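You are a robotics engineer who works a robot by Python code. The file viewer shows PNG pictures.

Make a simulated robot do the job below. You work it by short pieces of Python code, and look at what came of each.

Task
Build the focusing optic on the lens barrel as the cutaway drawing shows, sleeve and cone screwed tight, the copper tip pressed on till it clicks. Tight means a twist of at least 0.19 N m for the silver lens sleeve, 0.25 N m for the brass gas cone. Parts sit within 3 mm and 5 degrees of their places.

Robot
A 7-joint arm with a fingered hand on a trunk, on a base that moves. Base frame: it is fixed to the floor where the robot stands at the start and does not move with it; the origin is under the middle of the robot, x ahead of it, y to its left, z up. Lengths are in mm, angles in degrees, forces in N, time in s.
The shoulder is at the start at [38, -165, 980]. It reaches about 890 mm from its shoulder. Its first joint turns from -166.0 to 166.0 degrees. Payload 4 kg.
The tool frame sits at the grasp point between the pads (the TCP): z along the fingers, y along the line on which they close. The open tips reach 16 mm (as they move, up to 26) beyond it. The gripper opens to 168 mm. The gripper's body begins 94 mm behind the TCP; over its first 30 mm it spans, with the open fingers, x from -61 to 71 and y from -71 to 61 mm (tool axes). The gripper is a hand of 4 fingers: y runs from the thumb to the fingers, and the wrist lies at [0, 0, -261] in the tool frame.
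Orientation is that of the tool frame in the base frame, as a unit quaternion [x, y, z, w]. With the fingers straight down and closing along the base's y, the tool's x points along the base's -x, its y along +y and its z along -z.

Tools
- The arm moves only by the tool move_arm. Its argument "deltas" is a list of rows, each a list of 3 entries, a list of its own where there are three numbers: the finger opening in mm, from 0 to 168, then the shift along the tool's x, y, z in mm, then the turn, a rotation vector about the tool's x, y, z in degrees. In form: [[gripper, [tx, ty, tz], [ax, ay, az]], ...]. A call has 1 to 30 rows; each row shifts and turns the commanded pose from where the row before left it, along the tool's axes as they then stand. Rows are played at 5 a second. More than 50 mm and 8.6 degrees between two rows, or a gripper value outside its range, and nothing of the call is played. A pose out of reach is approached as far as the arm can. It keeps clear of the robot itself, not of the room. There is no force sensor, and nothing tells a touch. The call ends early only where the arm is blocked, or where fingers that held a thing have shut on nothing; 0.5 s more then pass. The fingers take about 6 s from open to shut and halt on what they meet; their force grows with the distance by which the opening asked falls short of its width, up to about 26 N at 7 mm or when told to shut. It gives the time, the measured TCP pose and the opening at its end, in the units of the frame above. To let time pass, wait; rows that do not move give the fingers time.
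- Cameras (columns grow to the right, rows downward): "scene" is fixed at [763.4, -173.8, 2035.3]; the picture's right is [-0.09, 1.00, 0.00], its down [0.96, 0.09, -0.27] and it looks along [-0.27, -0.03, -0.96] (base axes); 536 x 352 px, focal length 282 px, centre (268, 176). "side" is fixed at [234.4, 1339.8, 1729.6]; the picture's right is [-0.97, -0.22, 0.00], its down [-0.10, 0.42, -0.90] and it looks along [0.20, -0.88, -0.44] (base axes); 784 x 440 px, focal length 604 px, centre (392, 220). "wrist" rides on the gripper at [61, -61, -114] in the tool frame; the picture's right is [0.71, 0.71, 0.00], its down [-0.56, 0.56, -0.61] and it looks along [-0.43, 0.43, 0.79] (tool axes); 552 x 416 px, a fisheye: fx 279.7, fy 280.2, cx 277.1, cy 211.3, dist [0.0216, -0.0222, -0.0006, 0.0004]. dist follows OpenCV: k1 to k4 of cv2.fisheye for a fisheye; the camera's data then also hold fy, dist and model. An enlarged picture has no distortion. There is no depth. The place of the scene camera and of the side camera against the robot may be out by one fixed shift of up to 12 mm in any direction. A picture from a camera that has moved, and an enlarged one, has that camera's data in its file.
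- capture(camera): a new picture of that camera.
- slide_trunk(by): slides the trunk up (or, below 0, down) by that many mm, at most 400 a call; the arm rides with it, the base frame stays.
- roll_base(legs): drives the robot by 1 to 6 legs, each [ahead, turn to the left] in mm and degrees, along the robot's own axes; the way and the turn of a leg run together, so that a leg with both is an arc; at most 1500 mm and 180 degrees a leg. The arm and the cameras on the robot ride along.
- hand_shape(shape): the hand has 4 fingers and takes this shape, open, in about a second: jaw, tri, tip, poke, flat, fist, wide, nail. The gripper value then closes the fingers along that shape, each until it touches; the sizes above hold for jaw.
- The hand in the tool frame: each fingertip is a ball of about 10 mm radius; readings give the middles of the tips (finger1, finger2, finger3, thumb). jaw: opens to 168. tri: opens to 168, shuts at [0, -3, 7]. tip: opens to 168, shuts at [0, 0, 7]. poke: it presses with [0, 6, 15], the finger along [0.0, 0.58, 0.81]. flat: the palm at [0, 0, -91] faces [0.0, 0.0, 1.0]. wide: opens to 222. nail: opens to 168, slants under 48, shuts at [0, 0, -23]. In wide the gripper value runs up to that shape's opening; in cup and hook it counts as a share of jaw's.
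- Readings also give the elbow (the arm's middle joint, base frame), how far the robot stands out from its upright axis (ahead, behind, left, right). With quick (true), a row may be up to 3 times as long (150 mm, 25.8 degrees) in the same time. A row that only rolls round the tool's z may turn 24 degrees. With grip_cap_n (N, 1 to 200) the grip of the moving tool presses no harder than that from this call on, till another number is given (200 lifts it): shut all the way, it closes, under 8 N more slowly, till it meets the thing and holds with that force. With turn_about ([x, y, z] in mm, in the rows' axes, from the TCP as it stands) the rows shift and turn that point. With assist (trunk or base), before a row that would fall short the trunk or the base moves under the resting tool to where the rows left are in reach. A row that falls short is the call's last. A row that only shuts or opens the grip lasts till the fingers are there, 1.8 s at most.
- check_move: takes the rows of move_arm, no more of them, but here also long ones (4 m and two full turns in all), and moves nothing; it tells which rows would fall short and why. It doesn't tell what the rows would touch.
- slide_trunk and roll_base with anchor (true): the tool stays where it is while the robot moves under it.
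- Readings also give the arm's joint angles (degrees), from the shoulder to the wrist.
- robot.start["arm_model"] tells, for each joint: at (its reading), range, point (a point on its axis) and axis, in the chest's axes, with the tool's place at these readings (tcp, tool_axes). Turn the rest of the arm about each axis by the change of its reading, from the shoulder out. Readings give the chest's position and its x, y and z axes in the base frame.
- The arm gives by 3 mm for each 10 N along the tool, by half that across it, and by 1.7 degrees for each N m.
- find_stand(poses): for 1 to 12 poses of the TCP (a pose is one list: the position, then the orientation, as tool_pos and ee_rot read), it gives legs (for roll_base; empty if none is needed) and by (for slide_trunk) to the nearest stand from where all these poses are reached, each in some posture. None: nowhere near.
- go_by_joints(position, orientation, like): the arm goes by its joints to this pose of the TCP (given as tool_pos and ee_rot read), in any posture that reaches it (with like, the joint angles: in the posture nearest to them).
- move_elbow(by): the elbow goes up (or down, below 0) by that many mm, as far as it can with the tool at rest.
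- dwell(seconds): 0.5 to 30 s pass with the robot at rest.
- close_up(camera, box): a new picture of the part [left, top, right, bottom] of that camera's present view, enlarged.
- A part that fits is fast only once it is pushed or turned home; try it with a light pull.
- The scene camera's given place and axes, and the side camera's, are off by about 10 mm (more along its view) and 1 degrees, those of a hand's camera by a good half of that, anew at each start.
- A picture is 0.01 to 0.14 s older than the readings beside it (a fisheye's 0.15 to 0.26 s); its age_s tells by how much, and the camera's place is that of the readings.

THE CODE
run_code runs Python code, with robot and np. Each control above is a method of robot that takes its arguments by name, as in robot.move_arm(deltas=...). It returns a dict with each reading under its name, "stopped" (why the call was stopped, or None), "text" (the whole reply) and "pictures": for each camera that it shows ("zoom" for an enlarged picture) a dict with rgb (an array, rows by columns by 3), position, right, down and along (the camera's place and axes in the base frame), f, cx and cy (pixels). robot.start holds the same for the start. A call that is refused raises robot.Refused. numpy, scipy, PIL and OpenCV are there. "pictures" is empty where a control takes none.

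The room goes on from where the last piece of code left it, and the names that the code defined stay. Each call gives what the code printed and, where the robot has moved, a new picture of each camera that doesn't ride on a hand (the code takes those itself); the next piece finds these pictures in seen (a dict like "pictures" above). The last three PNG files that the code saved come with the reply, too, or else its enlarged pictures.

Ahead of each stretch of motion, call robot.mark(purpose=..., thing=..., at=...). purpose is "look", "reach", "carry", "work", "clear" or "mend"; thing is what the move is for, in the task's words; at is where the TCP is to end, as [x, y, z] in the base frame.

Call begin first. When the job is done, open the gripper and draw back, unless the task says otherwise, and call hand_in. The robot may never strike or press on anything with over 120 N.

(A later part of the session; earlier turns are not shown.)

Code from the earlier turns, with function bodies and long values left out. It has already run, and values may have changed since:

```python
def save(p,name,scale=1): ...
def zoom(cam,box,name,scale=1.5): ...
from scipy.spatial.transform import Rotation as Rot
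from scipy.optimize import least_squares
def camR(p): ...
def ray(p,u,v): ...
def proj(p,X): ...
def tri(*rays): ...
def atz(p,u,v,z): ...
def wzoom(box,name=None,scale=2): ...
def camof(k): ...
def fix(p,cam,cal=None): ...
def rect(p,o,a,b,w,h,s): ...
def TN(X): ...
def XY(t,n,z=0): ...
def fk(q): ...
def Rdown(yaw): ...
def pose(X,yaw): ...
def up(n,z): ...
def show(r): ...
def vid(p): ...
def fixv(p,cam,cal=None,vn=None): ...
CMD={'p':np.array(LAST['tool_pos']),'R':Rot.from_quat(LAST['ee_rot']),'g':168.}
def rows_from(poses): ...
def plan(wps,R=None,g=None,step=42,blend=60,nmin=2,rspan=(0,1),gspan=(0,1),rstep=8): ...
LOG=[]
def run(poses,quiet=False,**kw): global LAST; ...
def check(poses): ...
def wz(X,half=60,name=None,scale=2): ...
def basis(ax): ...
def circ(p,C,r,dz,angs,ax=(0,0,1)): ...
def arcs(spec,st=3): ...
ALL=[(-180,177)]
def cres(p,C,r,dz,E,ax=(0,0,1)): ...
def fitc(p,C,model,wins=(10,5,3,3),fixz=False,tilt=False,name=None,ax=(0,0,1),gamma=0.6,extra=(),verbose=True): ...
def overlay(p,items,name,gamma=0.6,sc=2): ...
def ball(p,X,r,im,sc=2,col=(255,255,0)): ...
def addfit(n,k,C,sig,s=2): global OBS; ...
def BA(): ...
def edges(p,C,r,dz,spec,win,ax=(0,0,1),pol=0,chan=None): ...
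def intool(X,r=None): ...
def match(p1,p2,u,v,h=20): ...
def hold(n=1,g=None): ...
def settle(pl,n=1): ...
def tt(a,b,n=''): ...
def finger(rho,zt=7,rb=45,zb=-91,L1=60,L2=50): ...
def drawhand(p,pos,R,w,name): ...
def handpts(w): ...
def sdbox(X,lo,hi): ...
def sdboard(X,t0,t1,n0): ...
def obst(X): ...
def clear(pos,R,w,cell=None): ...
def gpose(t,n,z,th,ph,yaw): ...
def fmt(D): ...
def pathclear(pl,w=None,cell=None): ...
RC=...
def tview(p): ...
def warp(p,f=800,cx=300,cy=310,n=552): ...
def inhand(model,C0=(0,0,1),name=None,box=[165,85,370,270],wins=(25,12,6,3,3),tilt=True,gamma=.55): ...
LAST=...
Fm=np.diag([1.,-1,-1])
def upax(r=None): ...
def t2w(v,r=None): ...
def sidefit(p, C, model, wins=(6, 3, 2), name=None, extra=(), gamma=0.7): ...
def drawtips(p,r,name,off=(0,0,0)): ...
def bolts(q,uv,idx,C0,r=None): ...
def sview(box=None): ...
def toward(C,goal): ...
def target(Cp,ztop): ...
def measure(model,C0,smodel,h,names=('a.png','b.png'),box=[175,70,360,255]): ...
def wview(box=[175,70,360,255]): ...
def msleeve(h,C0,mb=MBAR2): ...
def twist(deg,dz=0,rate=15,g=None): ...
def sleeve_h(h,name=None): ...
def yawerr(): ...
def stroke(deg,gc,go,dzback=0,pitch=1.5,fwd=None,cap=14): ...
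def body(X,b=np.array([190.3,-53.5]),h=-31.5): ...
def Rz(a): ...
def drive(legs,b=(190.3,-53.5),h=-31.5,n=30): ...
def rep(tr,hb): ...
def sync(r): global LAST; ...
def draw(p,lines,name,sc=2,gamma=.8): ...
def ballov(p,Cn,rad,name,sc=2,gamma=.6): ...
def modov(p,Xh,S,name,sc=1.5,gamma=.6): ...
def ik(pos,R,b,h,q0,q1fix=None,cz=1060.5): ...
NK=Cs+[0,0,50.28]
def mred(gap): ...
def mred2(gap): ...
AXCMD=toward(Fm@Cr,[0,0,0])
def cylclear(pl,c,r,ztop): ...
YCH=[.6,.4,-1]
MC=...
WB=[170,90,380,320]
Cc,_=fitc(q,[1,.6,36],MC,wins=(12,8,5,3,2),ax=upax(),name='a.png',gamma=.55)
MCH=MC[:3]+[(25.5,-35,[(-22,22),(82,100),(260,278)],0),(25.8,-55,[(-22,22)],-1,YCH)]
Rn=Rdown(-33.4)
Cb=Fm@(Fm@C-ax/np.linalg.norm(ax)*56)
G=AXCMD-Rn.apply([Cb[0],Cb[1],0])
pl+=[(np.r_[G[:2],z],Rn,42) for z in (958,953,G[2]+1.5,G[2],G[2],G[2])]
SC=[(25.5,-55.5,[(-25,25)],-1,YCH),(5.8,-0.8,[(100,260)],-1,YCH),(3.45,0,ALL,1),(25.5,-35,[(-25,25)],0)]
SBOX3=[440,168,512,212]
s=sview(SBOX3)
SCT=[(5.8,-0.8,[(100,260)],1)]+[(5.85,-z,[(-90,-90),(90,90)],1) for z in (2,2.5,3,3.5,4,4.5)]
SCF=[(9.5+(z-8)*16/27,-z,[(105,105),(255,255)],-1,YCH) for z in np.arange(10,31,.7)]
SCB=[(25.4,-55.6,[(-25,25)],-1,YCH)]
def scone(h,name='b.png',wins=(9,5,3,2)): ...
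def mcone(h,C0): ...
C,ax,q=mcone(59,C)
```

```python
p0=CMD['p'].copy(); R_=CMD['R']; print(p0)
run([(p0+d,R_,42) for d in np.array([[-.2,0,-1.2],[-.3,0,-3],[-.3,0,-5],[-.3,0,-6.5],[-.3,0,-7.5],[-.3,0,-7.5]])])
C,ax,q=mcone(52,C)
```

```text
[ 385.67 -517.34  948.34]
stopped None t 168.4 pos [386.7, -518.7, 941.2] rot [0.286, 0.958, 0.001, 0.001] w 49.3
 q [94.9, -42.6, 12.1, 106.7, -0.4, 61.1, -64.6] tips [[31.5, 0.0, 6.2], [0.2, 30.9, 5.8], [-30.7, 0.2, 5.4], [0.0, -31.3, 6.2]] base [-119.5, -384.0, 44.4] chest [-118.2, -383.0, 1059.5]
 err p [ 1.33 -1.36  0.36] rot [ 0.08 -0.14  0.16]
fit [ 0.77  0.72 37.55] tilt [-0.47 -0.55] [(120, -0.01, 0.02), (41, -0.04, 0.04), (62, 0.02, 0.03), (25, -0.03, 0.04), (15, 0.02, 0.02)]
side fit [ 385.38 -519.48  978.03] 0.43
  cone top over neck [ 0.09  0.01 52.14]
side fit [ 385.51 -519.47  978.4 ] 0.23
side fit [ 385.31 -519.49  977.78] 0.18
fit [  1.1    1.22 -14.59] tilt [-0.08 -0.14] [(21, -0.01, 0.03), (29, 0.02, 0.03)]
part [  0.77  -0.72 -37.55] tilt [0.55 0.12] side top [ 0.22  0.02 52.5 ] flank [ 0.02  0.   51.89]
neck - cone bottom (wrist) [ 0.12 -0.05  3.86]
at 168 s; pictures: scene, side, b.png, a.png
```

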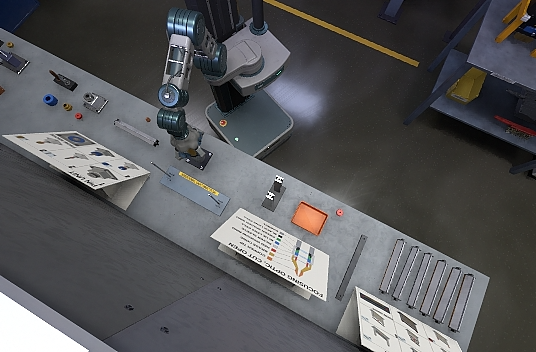

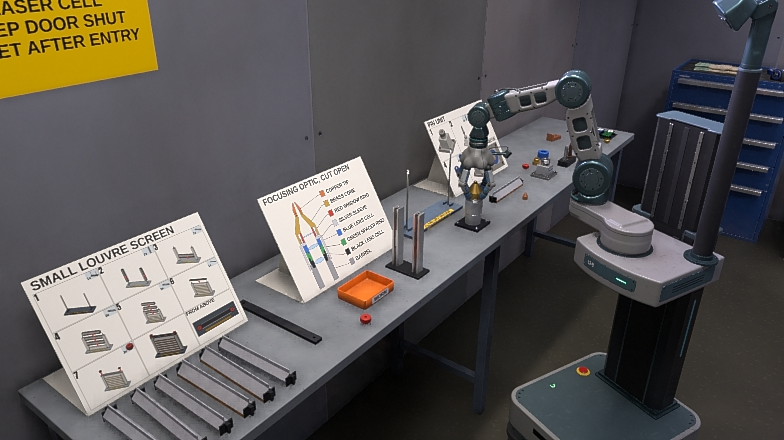

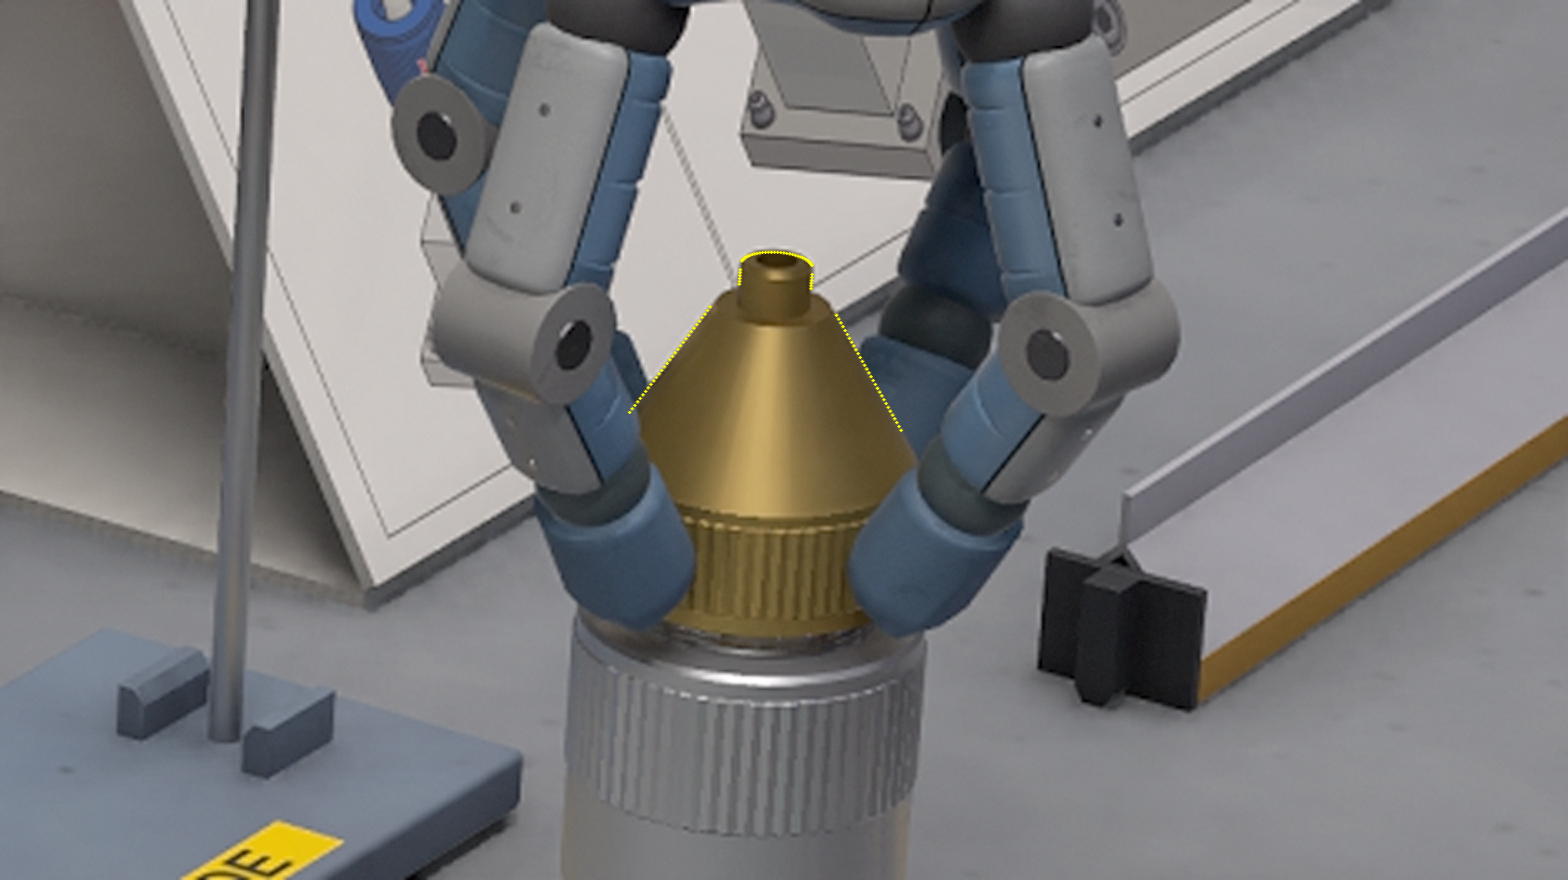

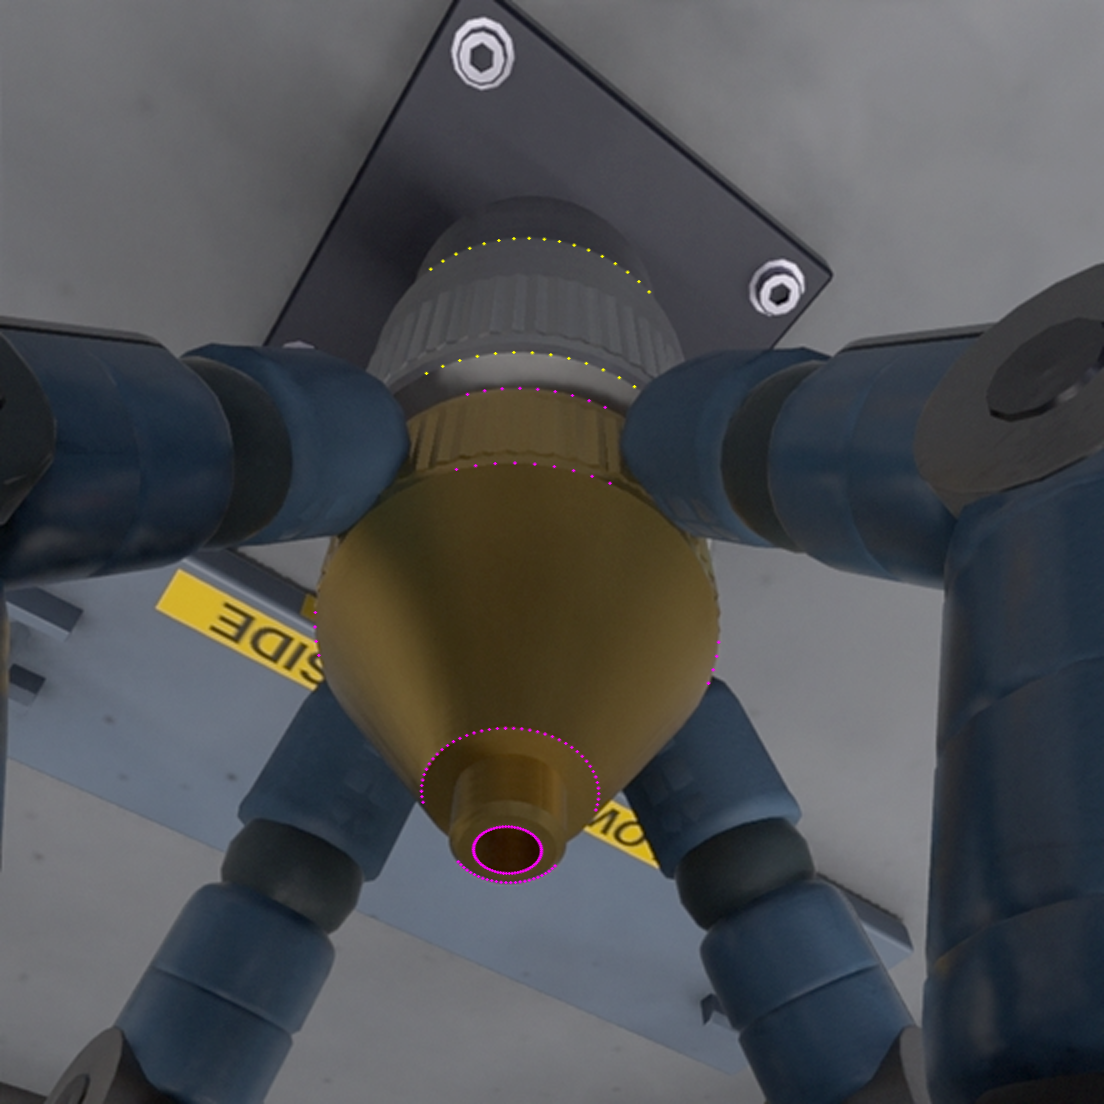

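```python
robot.mark(purpose='work',thing='brass gas cone',at=[386.7,-518.9,937.0])
CONE0=dict(CMD); yawerr()
pl=twist(212,212/360*1.5,rate=18); pl=[(p-[0,0,min(1,(i+1)/2)*.8],R,g) for i,(p,R,g) in enumerate(pl)]; check(pl)
run(settle(pl,1)); TURN=212; yawerr()
def cone_h(C0,h,name='a.png',model=None):
    C,ax,q=inhand(model or MCH,C0,box=[160,60,390,310],wins=(10,6,3)); a=ax/np.linalg.norm(ax)
    Cb=Fm@C-a*56; Cn=Cb-upax()*(h-56); m=(27.75,-10,[(-22,22)],0)
    for w in (4,2):
        E=edges(q,Cn,m[0],m[1],m[2],w,upax(),0)
        s=least_squares(lambda x:cres(q,Cn+upax()*x[0],m[0],m[1],E,upax()),[0.],loss='cauchy',f_scale=.15); Cn=Cn+upax()*s.x[0]
    overlay(q,[(Cn,upax(),[m]),(Fm@C,ax,model or MCH)],name,.75)
    print('part',C,'bottom',Fm@Cb,'tilt',np.degrees(t2w(a)[:2]),'wrist: top over neck',round(56+(Cb-Cn)@upax(),2)); return C
C=cone_h(C,51.3); scone(51.3);
```

```text
yaw lag: cam 0.14 quat 0.16 joints -75.71
13 every row is in reach
fingertips at the last pose, as now bent (base frame): [[400.0, -548.0, 933.0], [359.0, -532.0, 933.0], [374.0, -491.0, 933.0], [416.0, -506.0, 933.0]]
stopped None t 171.7 pos [386.4, -519.2, 940.8] rot [0.84, -0.543, 0.0, 0.001] w 49.0
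 q [69.8, -6.9, 6.1, 114.5, 0.1, 59.5, 137.0] tips [[31.5, 0.0, 6.2], [0.2, 30.9, 5.8], [-30.7, 0.2, 5.4], [0.0, -31.3, 6.2]] base [-119.5, -384.0, 44.4] chest [-118.3, -383.1, 1058.9]
 err p [ 1.03 -1.86  1.64] rot [-0.1   0.06 -0.36]
yaw lag: cam -0.4 quat -0.36 joints -75.91
fit [ 0.9   1.02 37.77] tilt [-0.23 -0.26] [(120, -0.02, 0.02), (41, 0.02, 0.1), (66, 0.02, 0.03), (28, -0.04, 0.06), (15, 0.02, 0.03)]
part [  0.9   -1.02 -37.77] bottom [ 1.13 -1.27 18.23] tilt [-0.27  0.2 ] wrist: top over neck 50.8
side fit [ 385.27 -519.49  977.45] 0.24
  cone top over neck [-0.02 -0.   51.55]
at 172 s; pictures: scene, side, a.png, b.png
```

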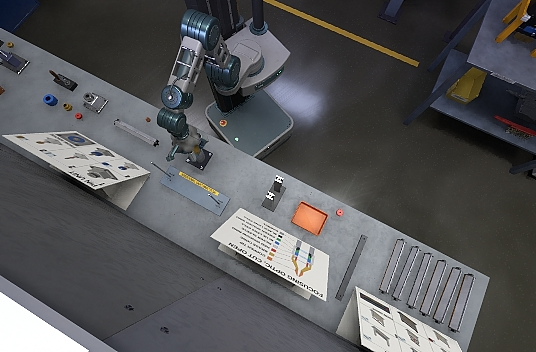

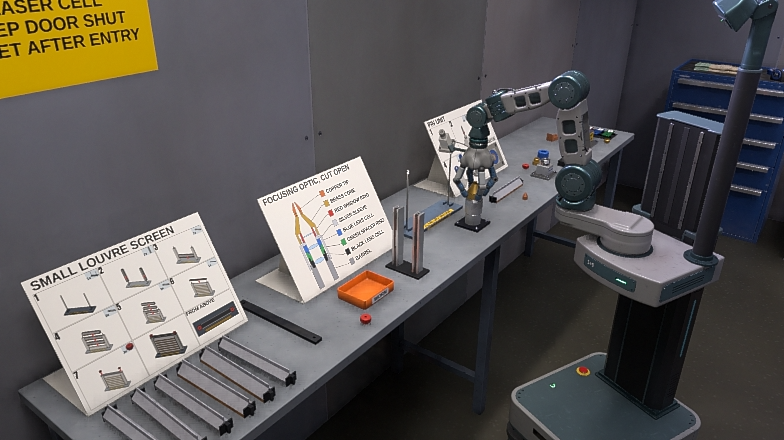

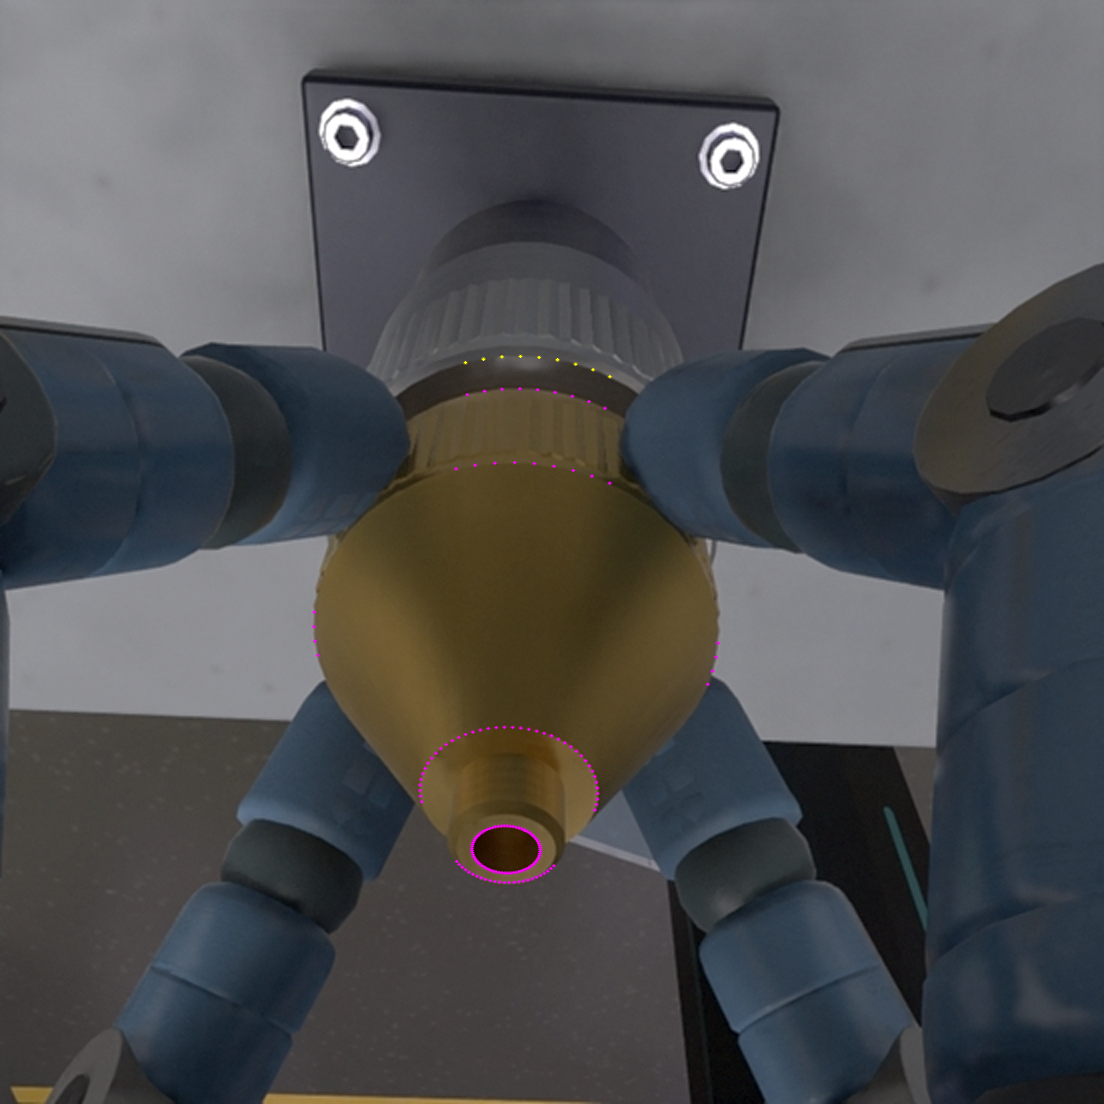

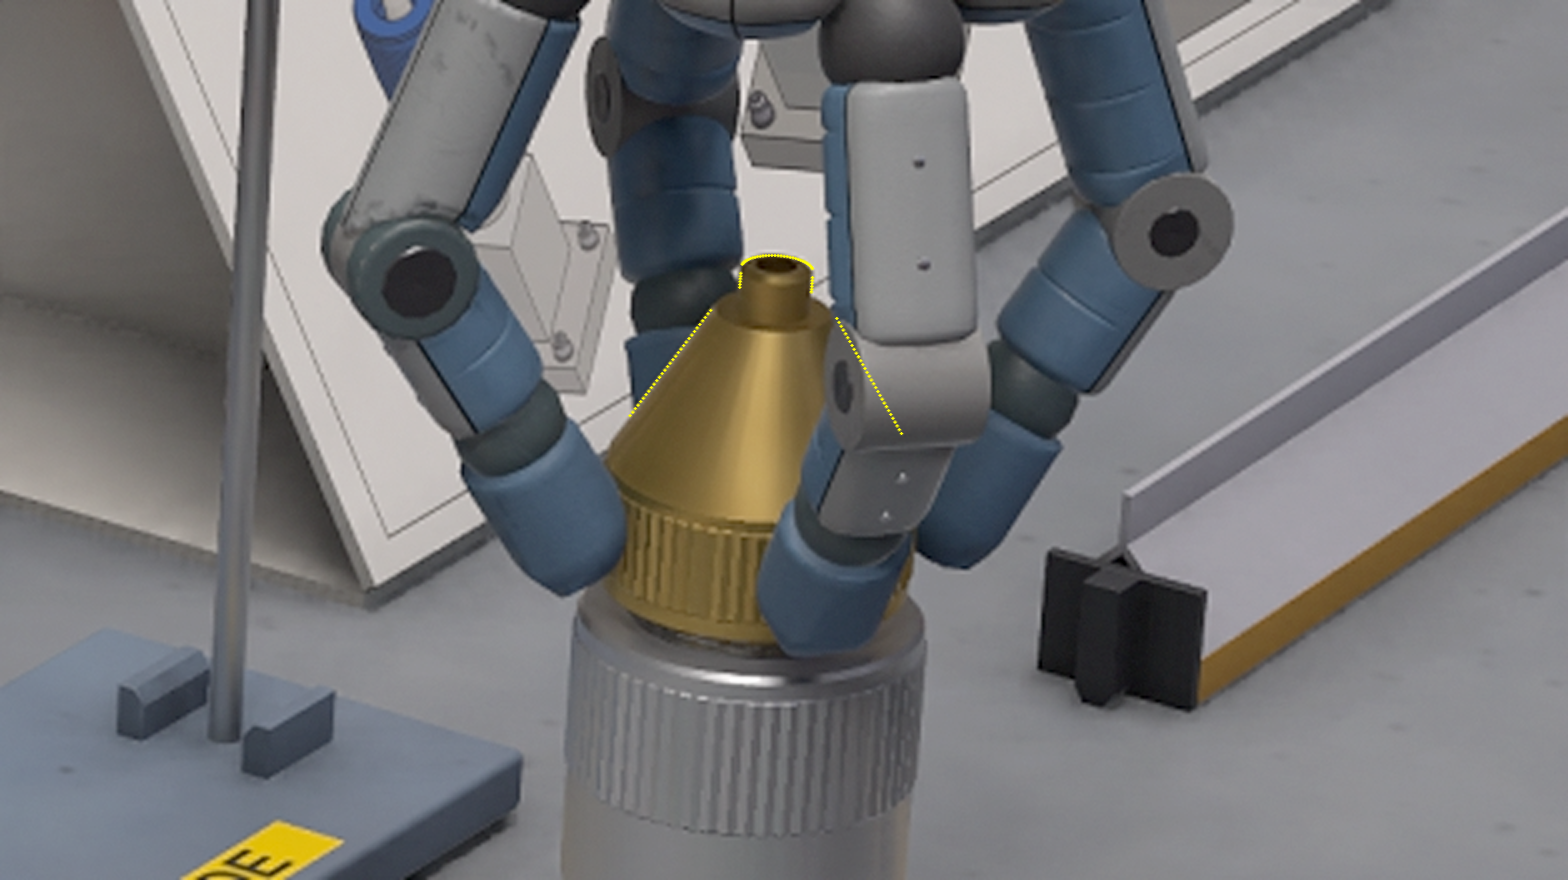

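```python
def yawerr():
    w=robot.capture(camera='wrist')['pictures']['wrist']
    a=np.degrees((Rot.from_matrix(camR(w)@RC.T)*CMD['R'].inv()).as_rotvec()); b=np.degrees((Rot.from_quat(LAST['ee_rot'])*CMD['R'].inv()).as_rotvec())
    q_=LAST['joint angles']; yaw=(CMD['R']*Rot.from_quat([0,1,0,0]).inv()).as_euler('zyx',degrees=True)[0]
    c=((44.4-(q_[0]+q_[1])-q_[6]-90-yaw)+180)%360-180
    print('yaw lag: cam',a[2].round(2),'quat',b[2].round(2),'joints',round(c,2)); return a[2]
def ctop(h,name='b.png'):
    s=sview(SBOX3); Ct=sidefit(s,NK+[0,0,h],SCT,wins=(6,3,2),name=name); print('  cone top',(Ct-NK).round(2)); return Ct
p0=CMD['p'].copy(); R_=CMD['R']
run([(p0+[0,0,1.8],R_,50),(p0+[0,0,2.5],R_,63)],quiet=True)
C=cone_h([.9,-1,-37],51.6,model=MC); ctop(51.6); yawerr()
run(twist(-302,-0.8,rate=23.5)); yawerr()
C=cone_h([.9,-1,-36],51.6,model=MC); ctop(51.6)
```

```text
err p [ 1.43 -2.26  1.34] rot [-0.1   0.06 -0.1 ]
fit [ 0.6   0.01 36.47] tilt [-0.17 -0.17] [(120, -0.02, 0.02), (41, 0.03, 0.07), (66, 0.03, 0.04), (39, -0.04, 0.04), (34, 0.05, 0.11)]
part [  0.6   -0.01 -36.47] bottom [ 0.76 -0.18 19.53] tilt [-0.16  0.18] wrist: top over neck 51.34
side fit [ 385.46 -519.48  977.5 ] 0.41
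  cone top [ 0.18  0.01 51.6 ]
yaw lag: cam -0.18 quat -0.1 joints 0.3
stopped None t 176.2 pos [387.3, -519.6, 943.5] rot [-0.475, 0.88, 0.0, -0.002] w 63.9
 q [101.9, -52.1, 15.4, 102.0, 0.2, 62.8, -152.6] tips [[40.1, 0.2, 5.2], [-0.3, 40.8, 6.2], [-40.5, -0.2, 7.0], [0.0, -40.0, 5.9]] base [-119.5, -384.0, 44.4] chest [-118.0, -383.2, 1059.3]
 err p [ 1.93 -2.26  1.04] rot [-0.11  0.2   0.12]
yaw lag: cam 0.24 quat 0.12 joints 0.6
fit [ 1.52  0.25 35.18] tilt [-0.16 -0.23] [(120, -0.04, 0.04), (41, 0.01, 0.1), (66, 0.05, 0.05), (31, -0.03, 0.04), (32, 0.01, 0.04)]
part [  1.52  -0.25 -35.18] bottom [ 1.67 -0.48 20.82] tilt [0.1  0.37] wrist: top over neck 51.16
side fit [ 385.42 -519.48  977.5 ] 0.44
  cone top [ 0.13  0.01 51.6 ]
at 176 s; pictures: scene, side, a.png, b.png
```

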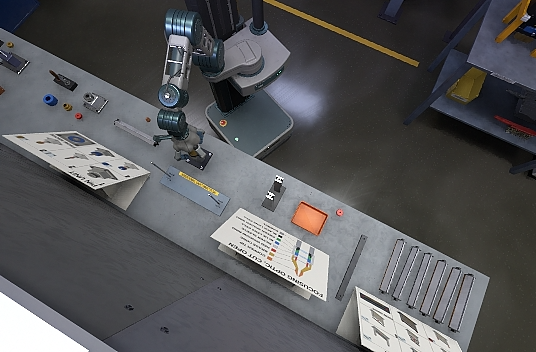

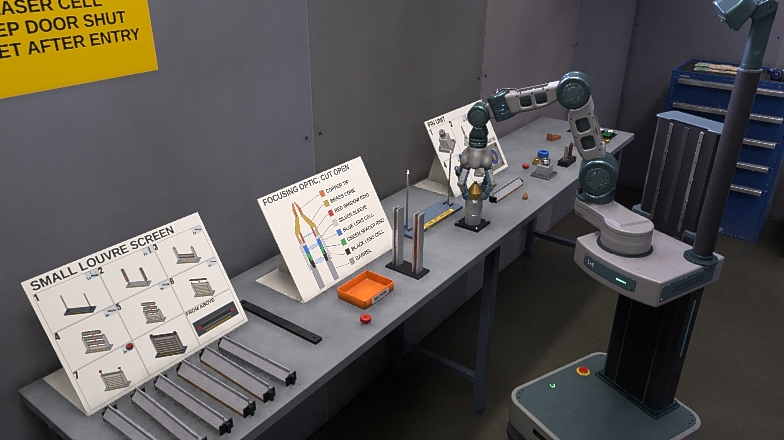

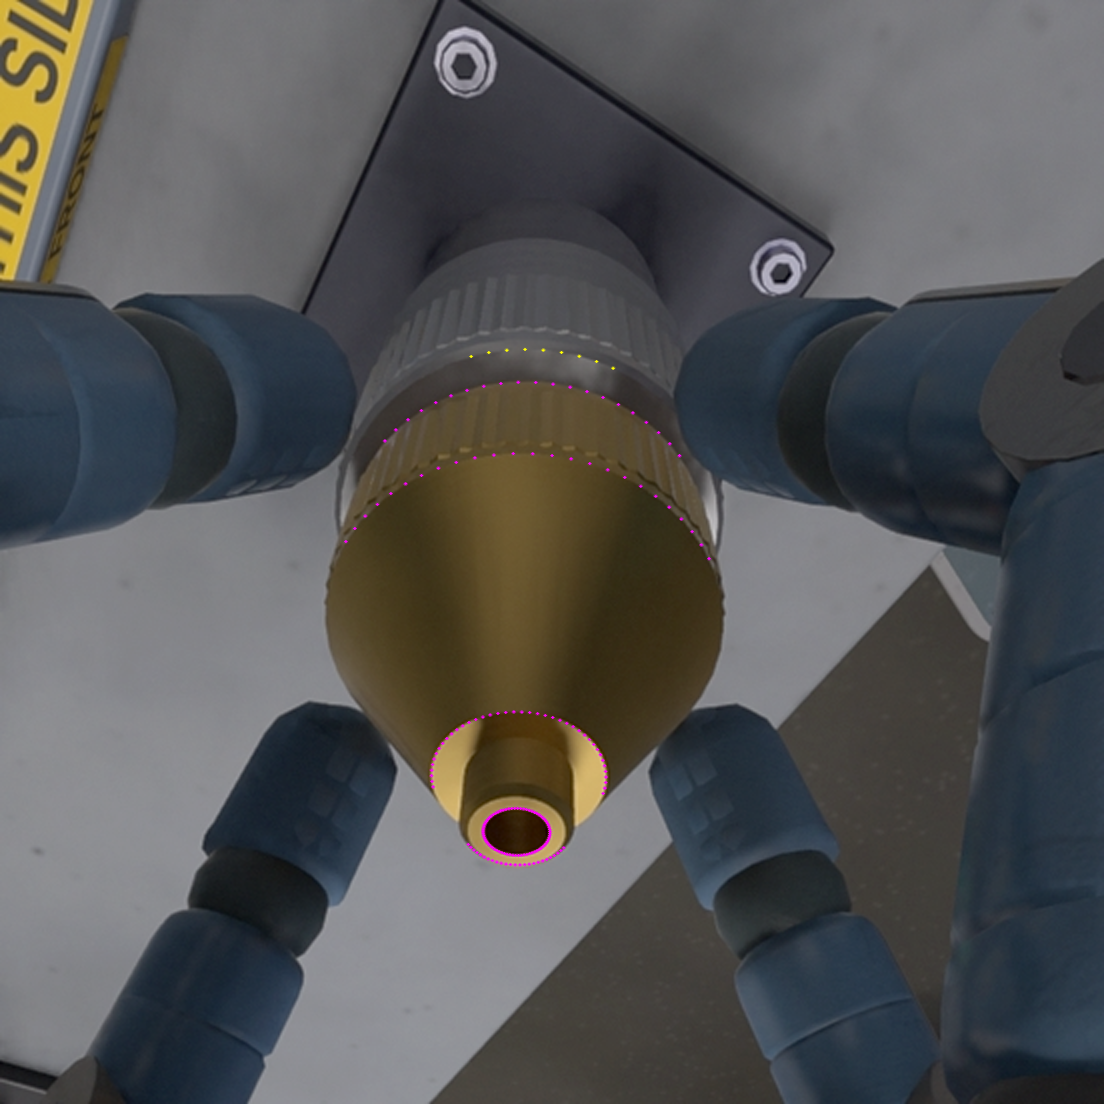

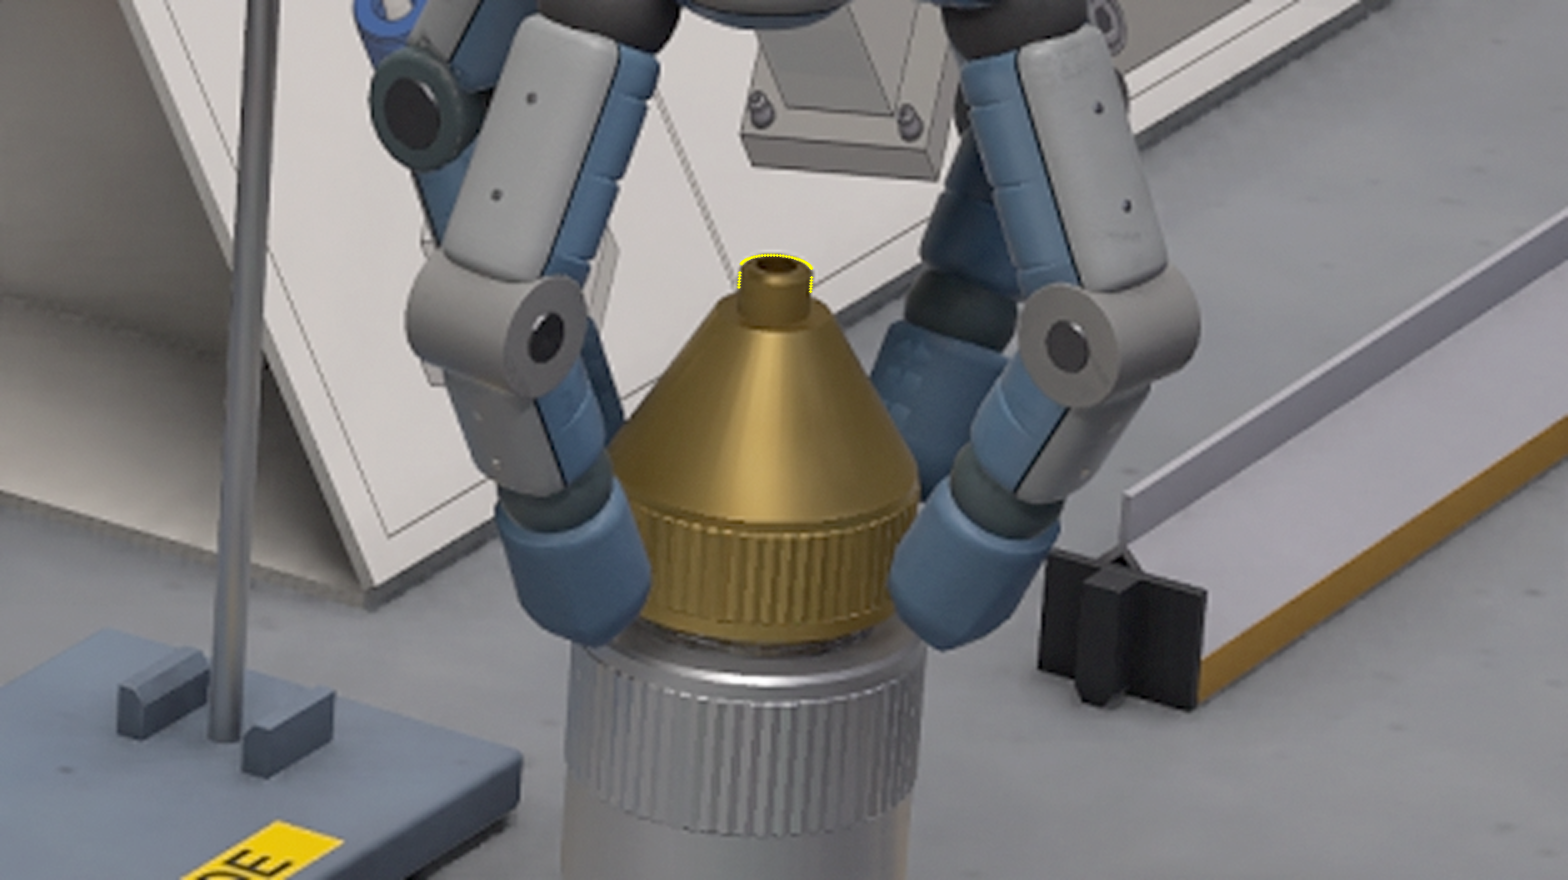

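```python
def fwd(deg,cap=14):
    global TURN
    run(hold(1,g=42),quiet=True,grip_cap_n=cap)
    pl=twist(deg,deg/360*1.5,rate=20); pl=[(p-[0,0,min(1,(i+1)/2)*1.0],R,g) for i,(p,R,g) in enumerate(pl)]
    run(pl); TURN+=deg; yawerr()
def back(deg):
    p0=CMD['p'].copy(); run([(p0+[0,0,.7],CMD['R'],50),(p0+[0,0,1.0],CMD['R'],63)],quiet=True)
    run(twist(-deg,0,rate=23.5),quiet=True); print(' back q',LAST['joint angles'])
fwd(302); h=(ctop(50.3)-NK)[2]; print(TURN,h,52.5-TURN/240)
assert abs(h-(52.5-TURN/240))<.35
back(302); fwd(302); h=(ctop(49.1)-NK)[2]; print(TURN,h,52.5-TURN/240)
C=cone_h([.9,-1,-36],49.1)
```

```text
err p [ 1.63 -2.26  0.64] rot [ 0.1   0.05 -0.14]
stopped None t 181.1 pos [386.2, -518.5, 941.2] rot [0.841, -0.541, 0.002, -0.002] w 49.9
 q [69.7, -6.4, 5.9, 114.8, -0.5, 59.1, 136.8] tips [[32.0, -0.2, 6.3], [0.3, 32.6, 5.5], [-31.5, 0.3, 5.9], [-0.2, -32.2, 6.0]] base [-119.4, -384.0, 44.4] chest [-118.1, -383.0, 1059.2]
 err p [ 0.83 -1.16  1.  ] rot [ 0.07 -0.32 -0.1 ]
yaw lag: cam -0.13 quat -0.1 joints -0.3
side fit [ 385.36 -519.48  976.28] 0.23
  cone top [ 0.08  0.01 50.38]
514 50.379598824134746 50.358333333333334
 err p [ 0.93 -1.16  0.1 ] rot [ 0.13 -0.22 -0.1 ]
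 err p [ 0.33 -1.66  0.5 ] rot [ 0.16 -0.3   0.22]
 back q [104.1, -54.5, 16.1, 101.3, -0.4, 62.5, -151.9]
 err p [ 0.03 -2.06 -0.7 ] rot [ 0.21 -0.15 -0.24]
stopped None t 190.4 pos [386.3, -519.1, 938.7] rot [0.841, -0.542, -0.001, 0.0] w 49.3
 q [70.5, -7.7, 6.3, 114.5, -0.2, 59.2, 137.0] tips [[31.2, -0.2, 6.2], [0.0, 32.6, 6.4], [-32.1, -0.3, 6.2], [-0.4, -32.1, 5.0]] base [-119.5, -384.0, 44.4] chest [-118.1, -382.9, 1058.9]
 err p [ 0.93 -1.76 -0.24] rot [ 0.06  0.1  -0.2 ]
yaw lag: cam -0.17 quat -0.2 joints -0.0
side fit [ 385.35 -519.49  975.  ] 0.29
  cone top [ 0.07  0.01 49.11]
816 49.10707357604156 49.1
fit [ 0.05  0.7  36.79] tilt [-0.37 -0.21] [(120, -0.03, 0.03), (41, 0.03, 0.08), (66, 0.02, 0.03), (29, -0.05, 0.06), (15, 0.01, 0.02)]
part [  0.05  -0.7  -36.79] bottom [ 0.41 -0.9  19.21] tilt [-0.25  0.19] wrist: top over neck 48.46
at 190 s; pictures: scene, side, b.png, a.png
```

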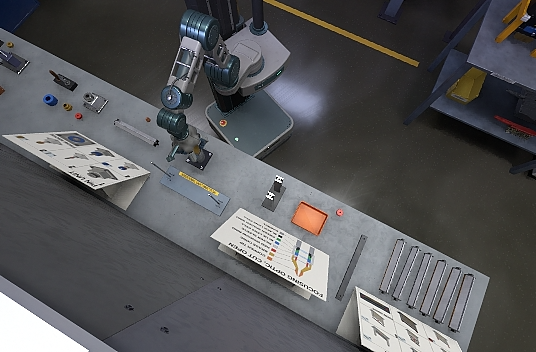

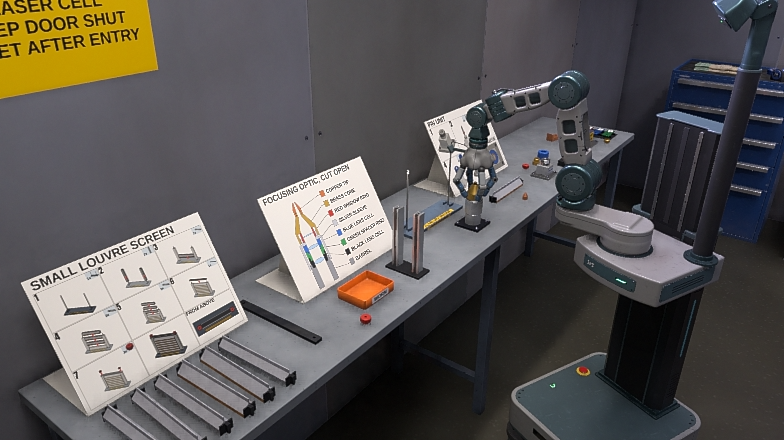

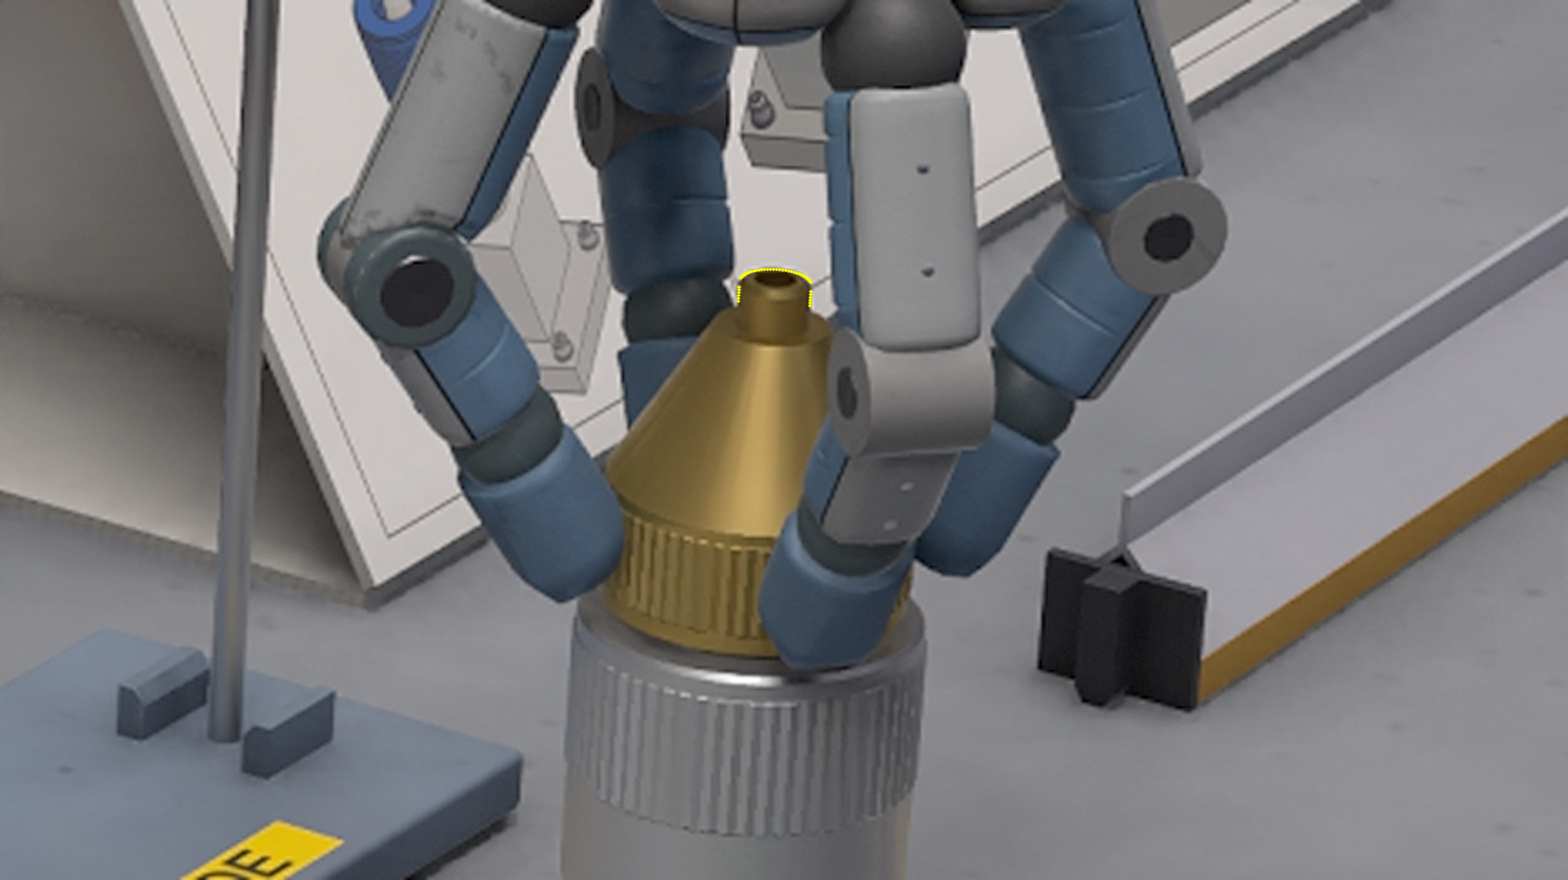

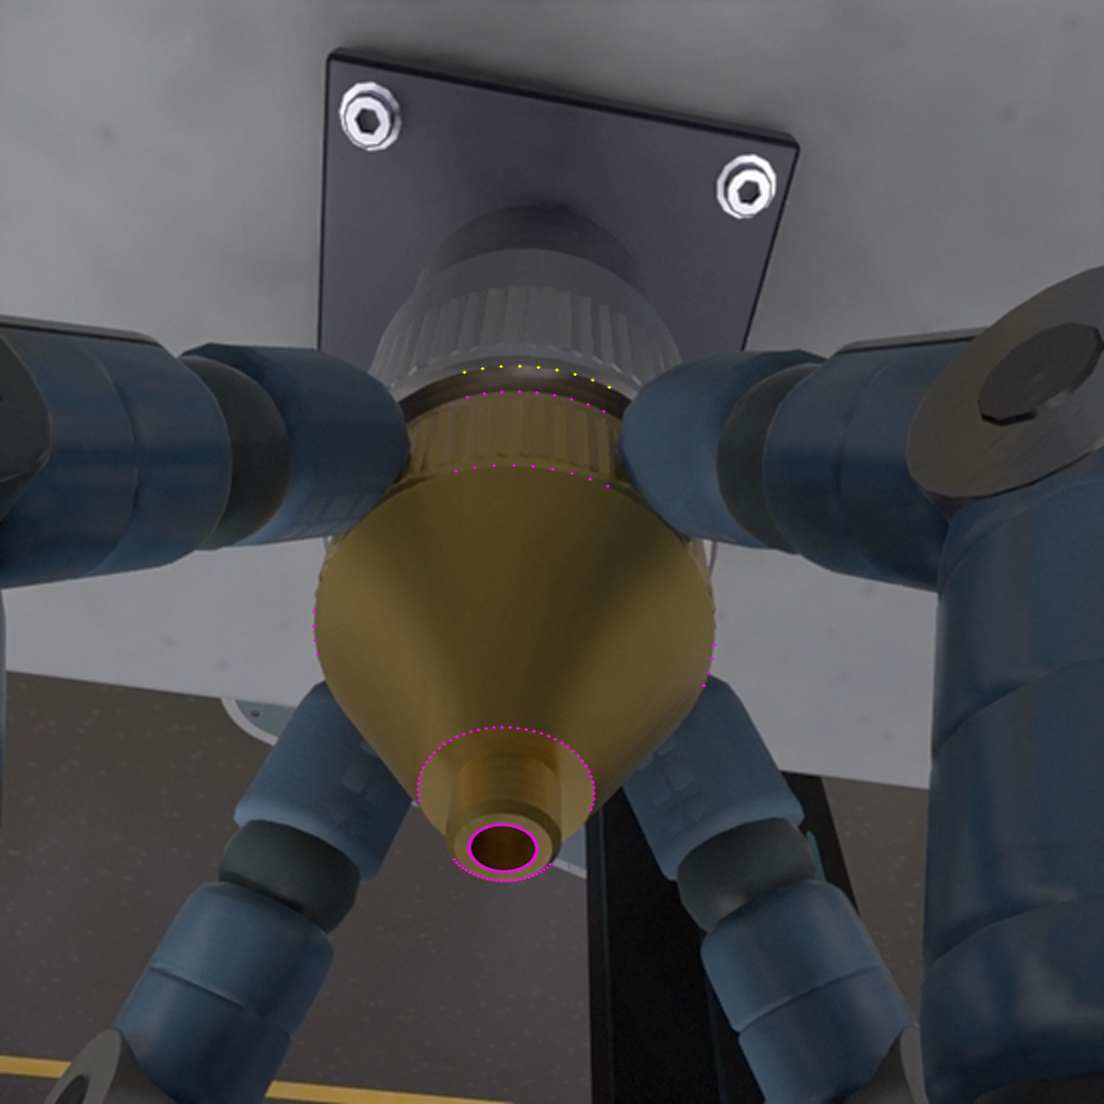

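```python
back(302); fwd(234,cap=16); h=(ctop(48.1)-NK)[2]; print(TURN,h,52.5-TURN/240)
for c,l in LOG:
    if 100<l['clock']<127: print(l['clock'],round((c['R']*Rot.from_quat([0,1,0,0]).inv()).as_euler('zyx',degrees=True)[0],1),c['g'],np.degrees((Rot.from_quat(l['ee_rot'])*c['R'].inv()).as_rotvec())[2].round(2))
```

```text
err p [ 1.13 -1.66 -1.14] rot [ 0.03 -0.16  0.05]
 err p [ 0.53 -1.36  1.46] rot [ 0.21 -0.15 -0.04]
 back q [103.0, -53.2, 15.6, 102.2, -0.3, 62.1, -152.0]
 err p [ 1.03 -1.16 -0.84] rot [0.2  0.11 0.02]
stopped None t 199.0 pos [387.0, -518.9, 938.3] rot [1.0, 0.016, 0.001, 0.002] w 49.6
 q [79.5, -21.3, 7.5, 113.3, 0.4, 59.0, 73.8] tips [[32.0, 0.1, 6.2], [-0.2, 32.6, 6.3], [-32.5, -0.4, 5.7], [-0.7, -32.6, 5.6]] base [-119.5, -384.0, 44.4] chest [-118.2, -383.1, 1059.8]
 err p [ 1.63 -1.56  0.33] rot [-0.23 -0.12 -0.77]
yaw lag: cam -0.71 quat -0.77 joints -0.2
side fit [ 383.21 -519.66  973.99] 0.13
  cone top [-2.08 -0.17 48.09]
1050 48.09023994312747 48.125
102.9 56.6 47 -0.14
104.6 56.6 70 -0.14
107.8 -3.4 70 0.31
108.8 -3.4 47 -0.04
112.6 56.6 47 -0.14
113.7 56.6 70 -0.14
117.0 -3.4 70 0.08
118.2 -3.4 47 -0.15
121.3 166.6 47 0.07
122.6 154.6 47 0.44
123.4 142.6 47 0.93
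125.0 142.6 72 -0.16
at 199 s; pictures: scene, side, b.png
```

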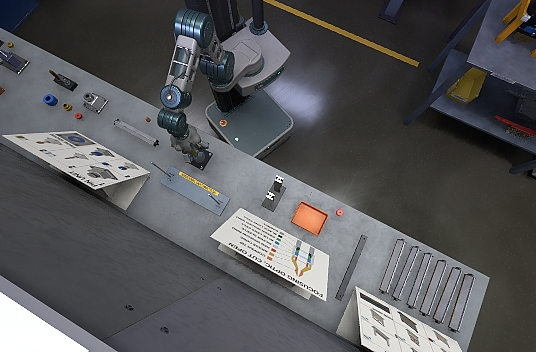

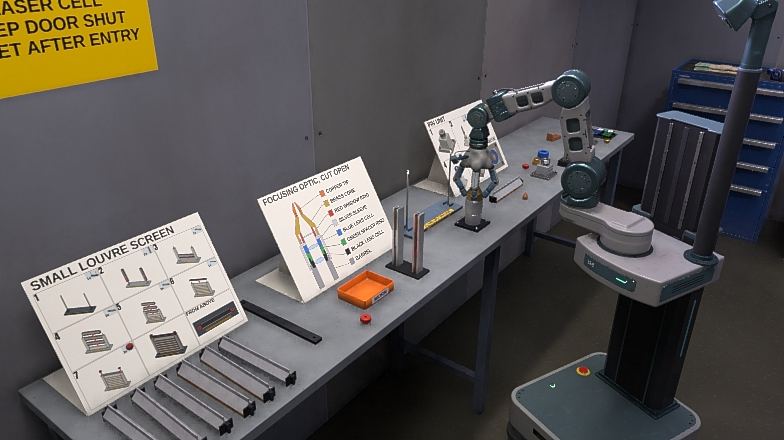

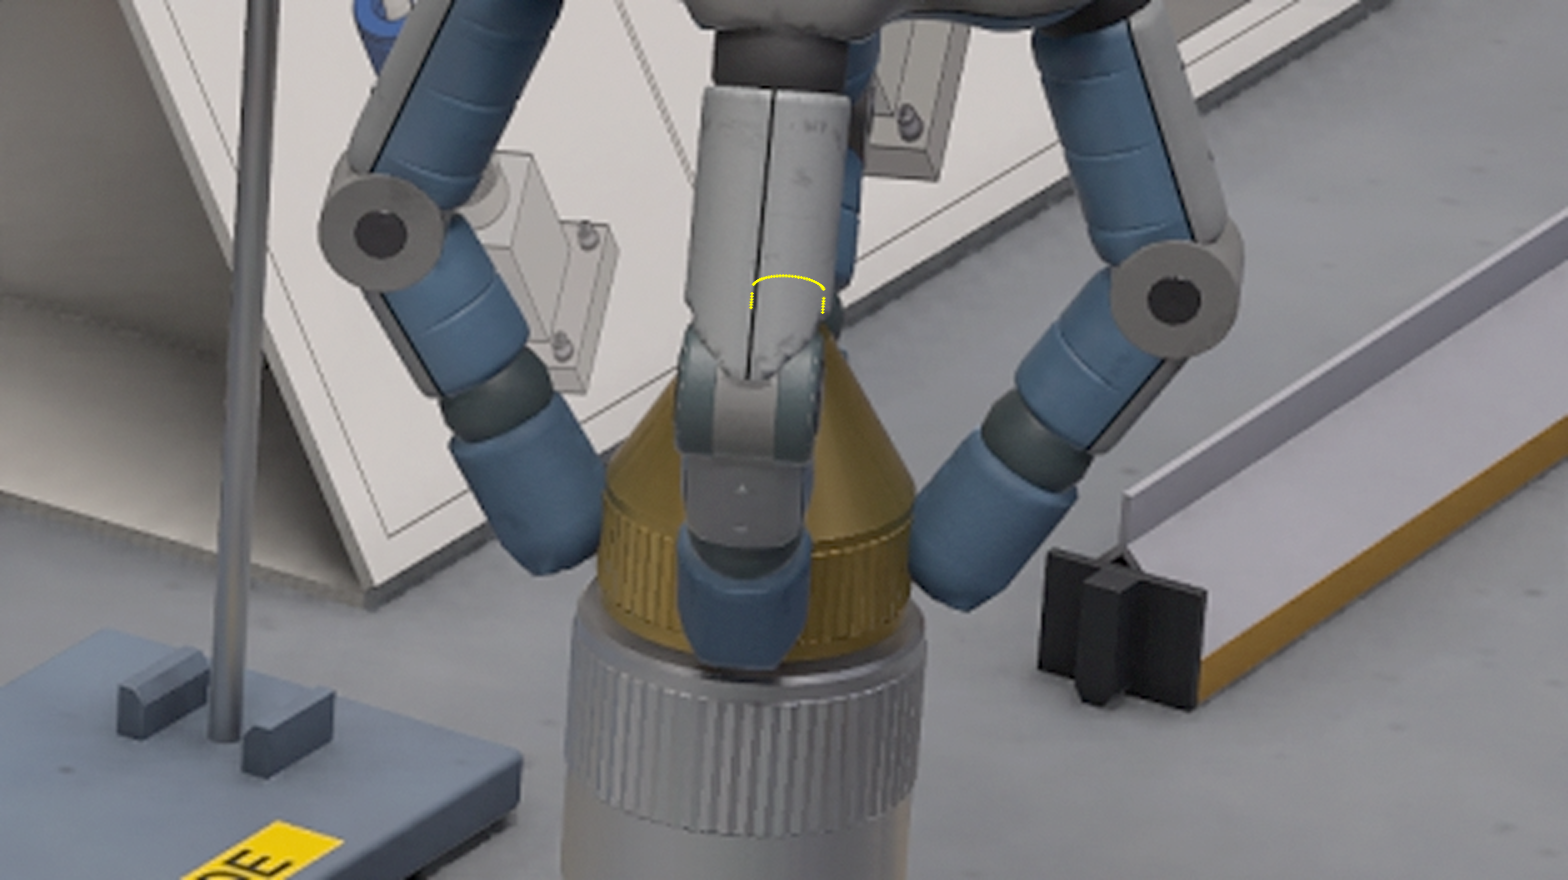

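```python
TIGHT=[]
def tstep(deg):
    global TURN
    run(settle(twist(deg,deg/240,rate=8),2),quiet=True); TURN+=deg; print(TURN); y=yawerr()
    q=wview([160,50,390,310]); TIGHT.append((TURN,dict(CMD),q,sview(SBOX3),y)); return y
y=tstep(14); save(TIGHT[-1][2],'a.png',2)
```

```text
 err p [ 1.63 -1.56  0.29] rot [ 0.13  0.1  -0.66]
1064
yaw lag: cam -0.74 quat -0.66 joints -0.5
at 200 s; pictures: scene, side, a.png
```

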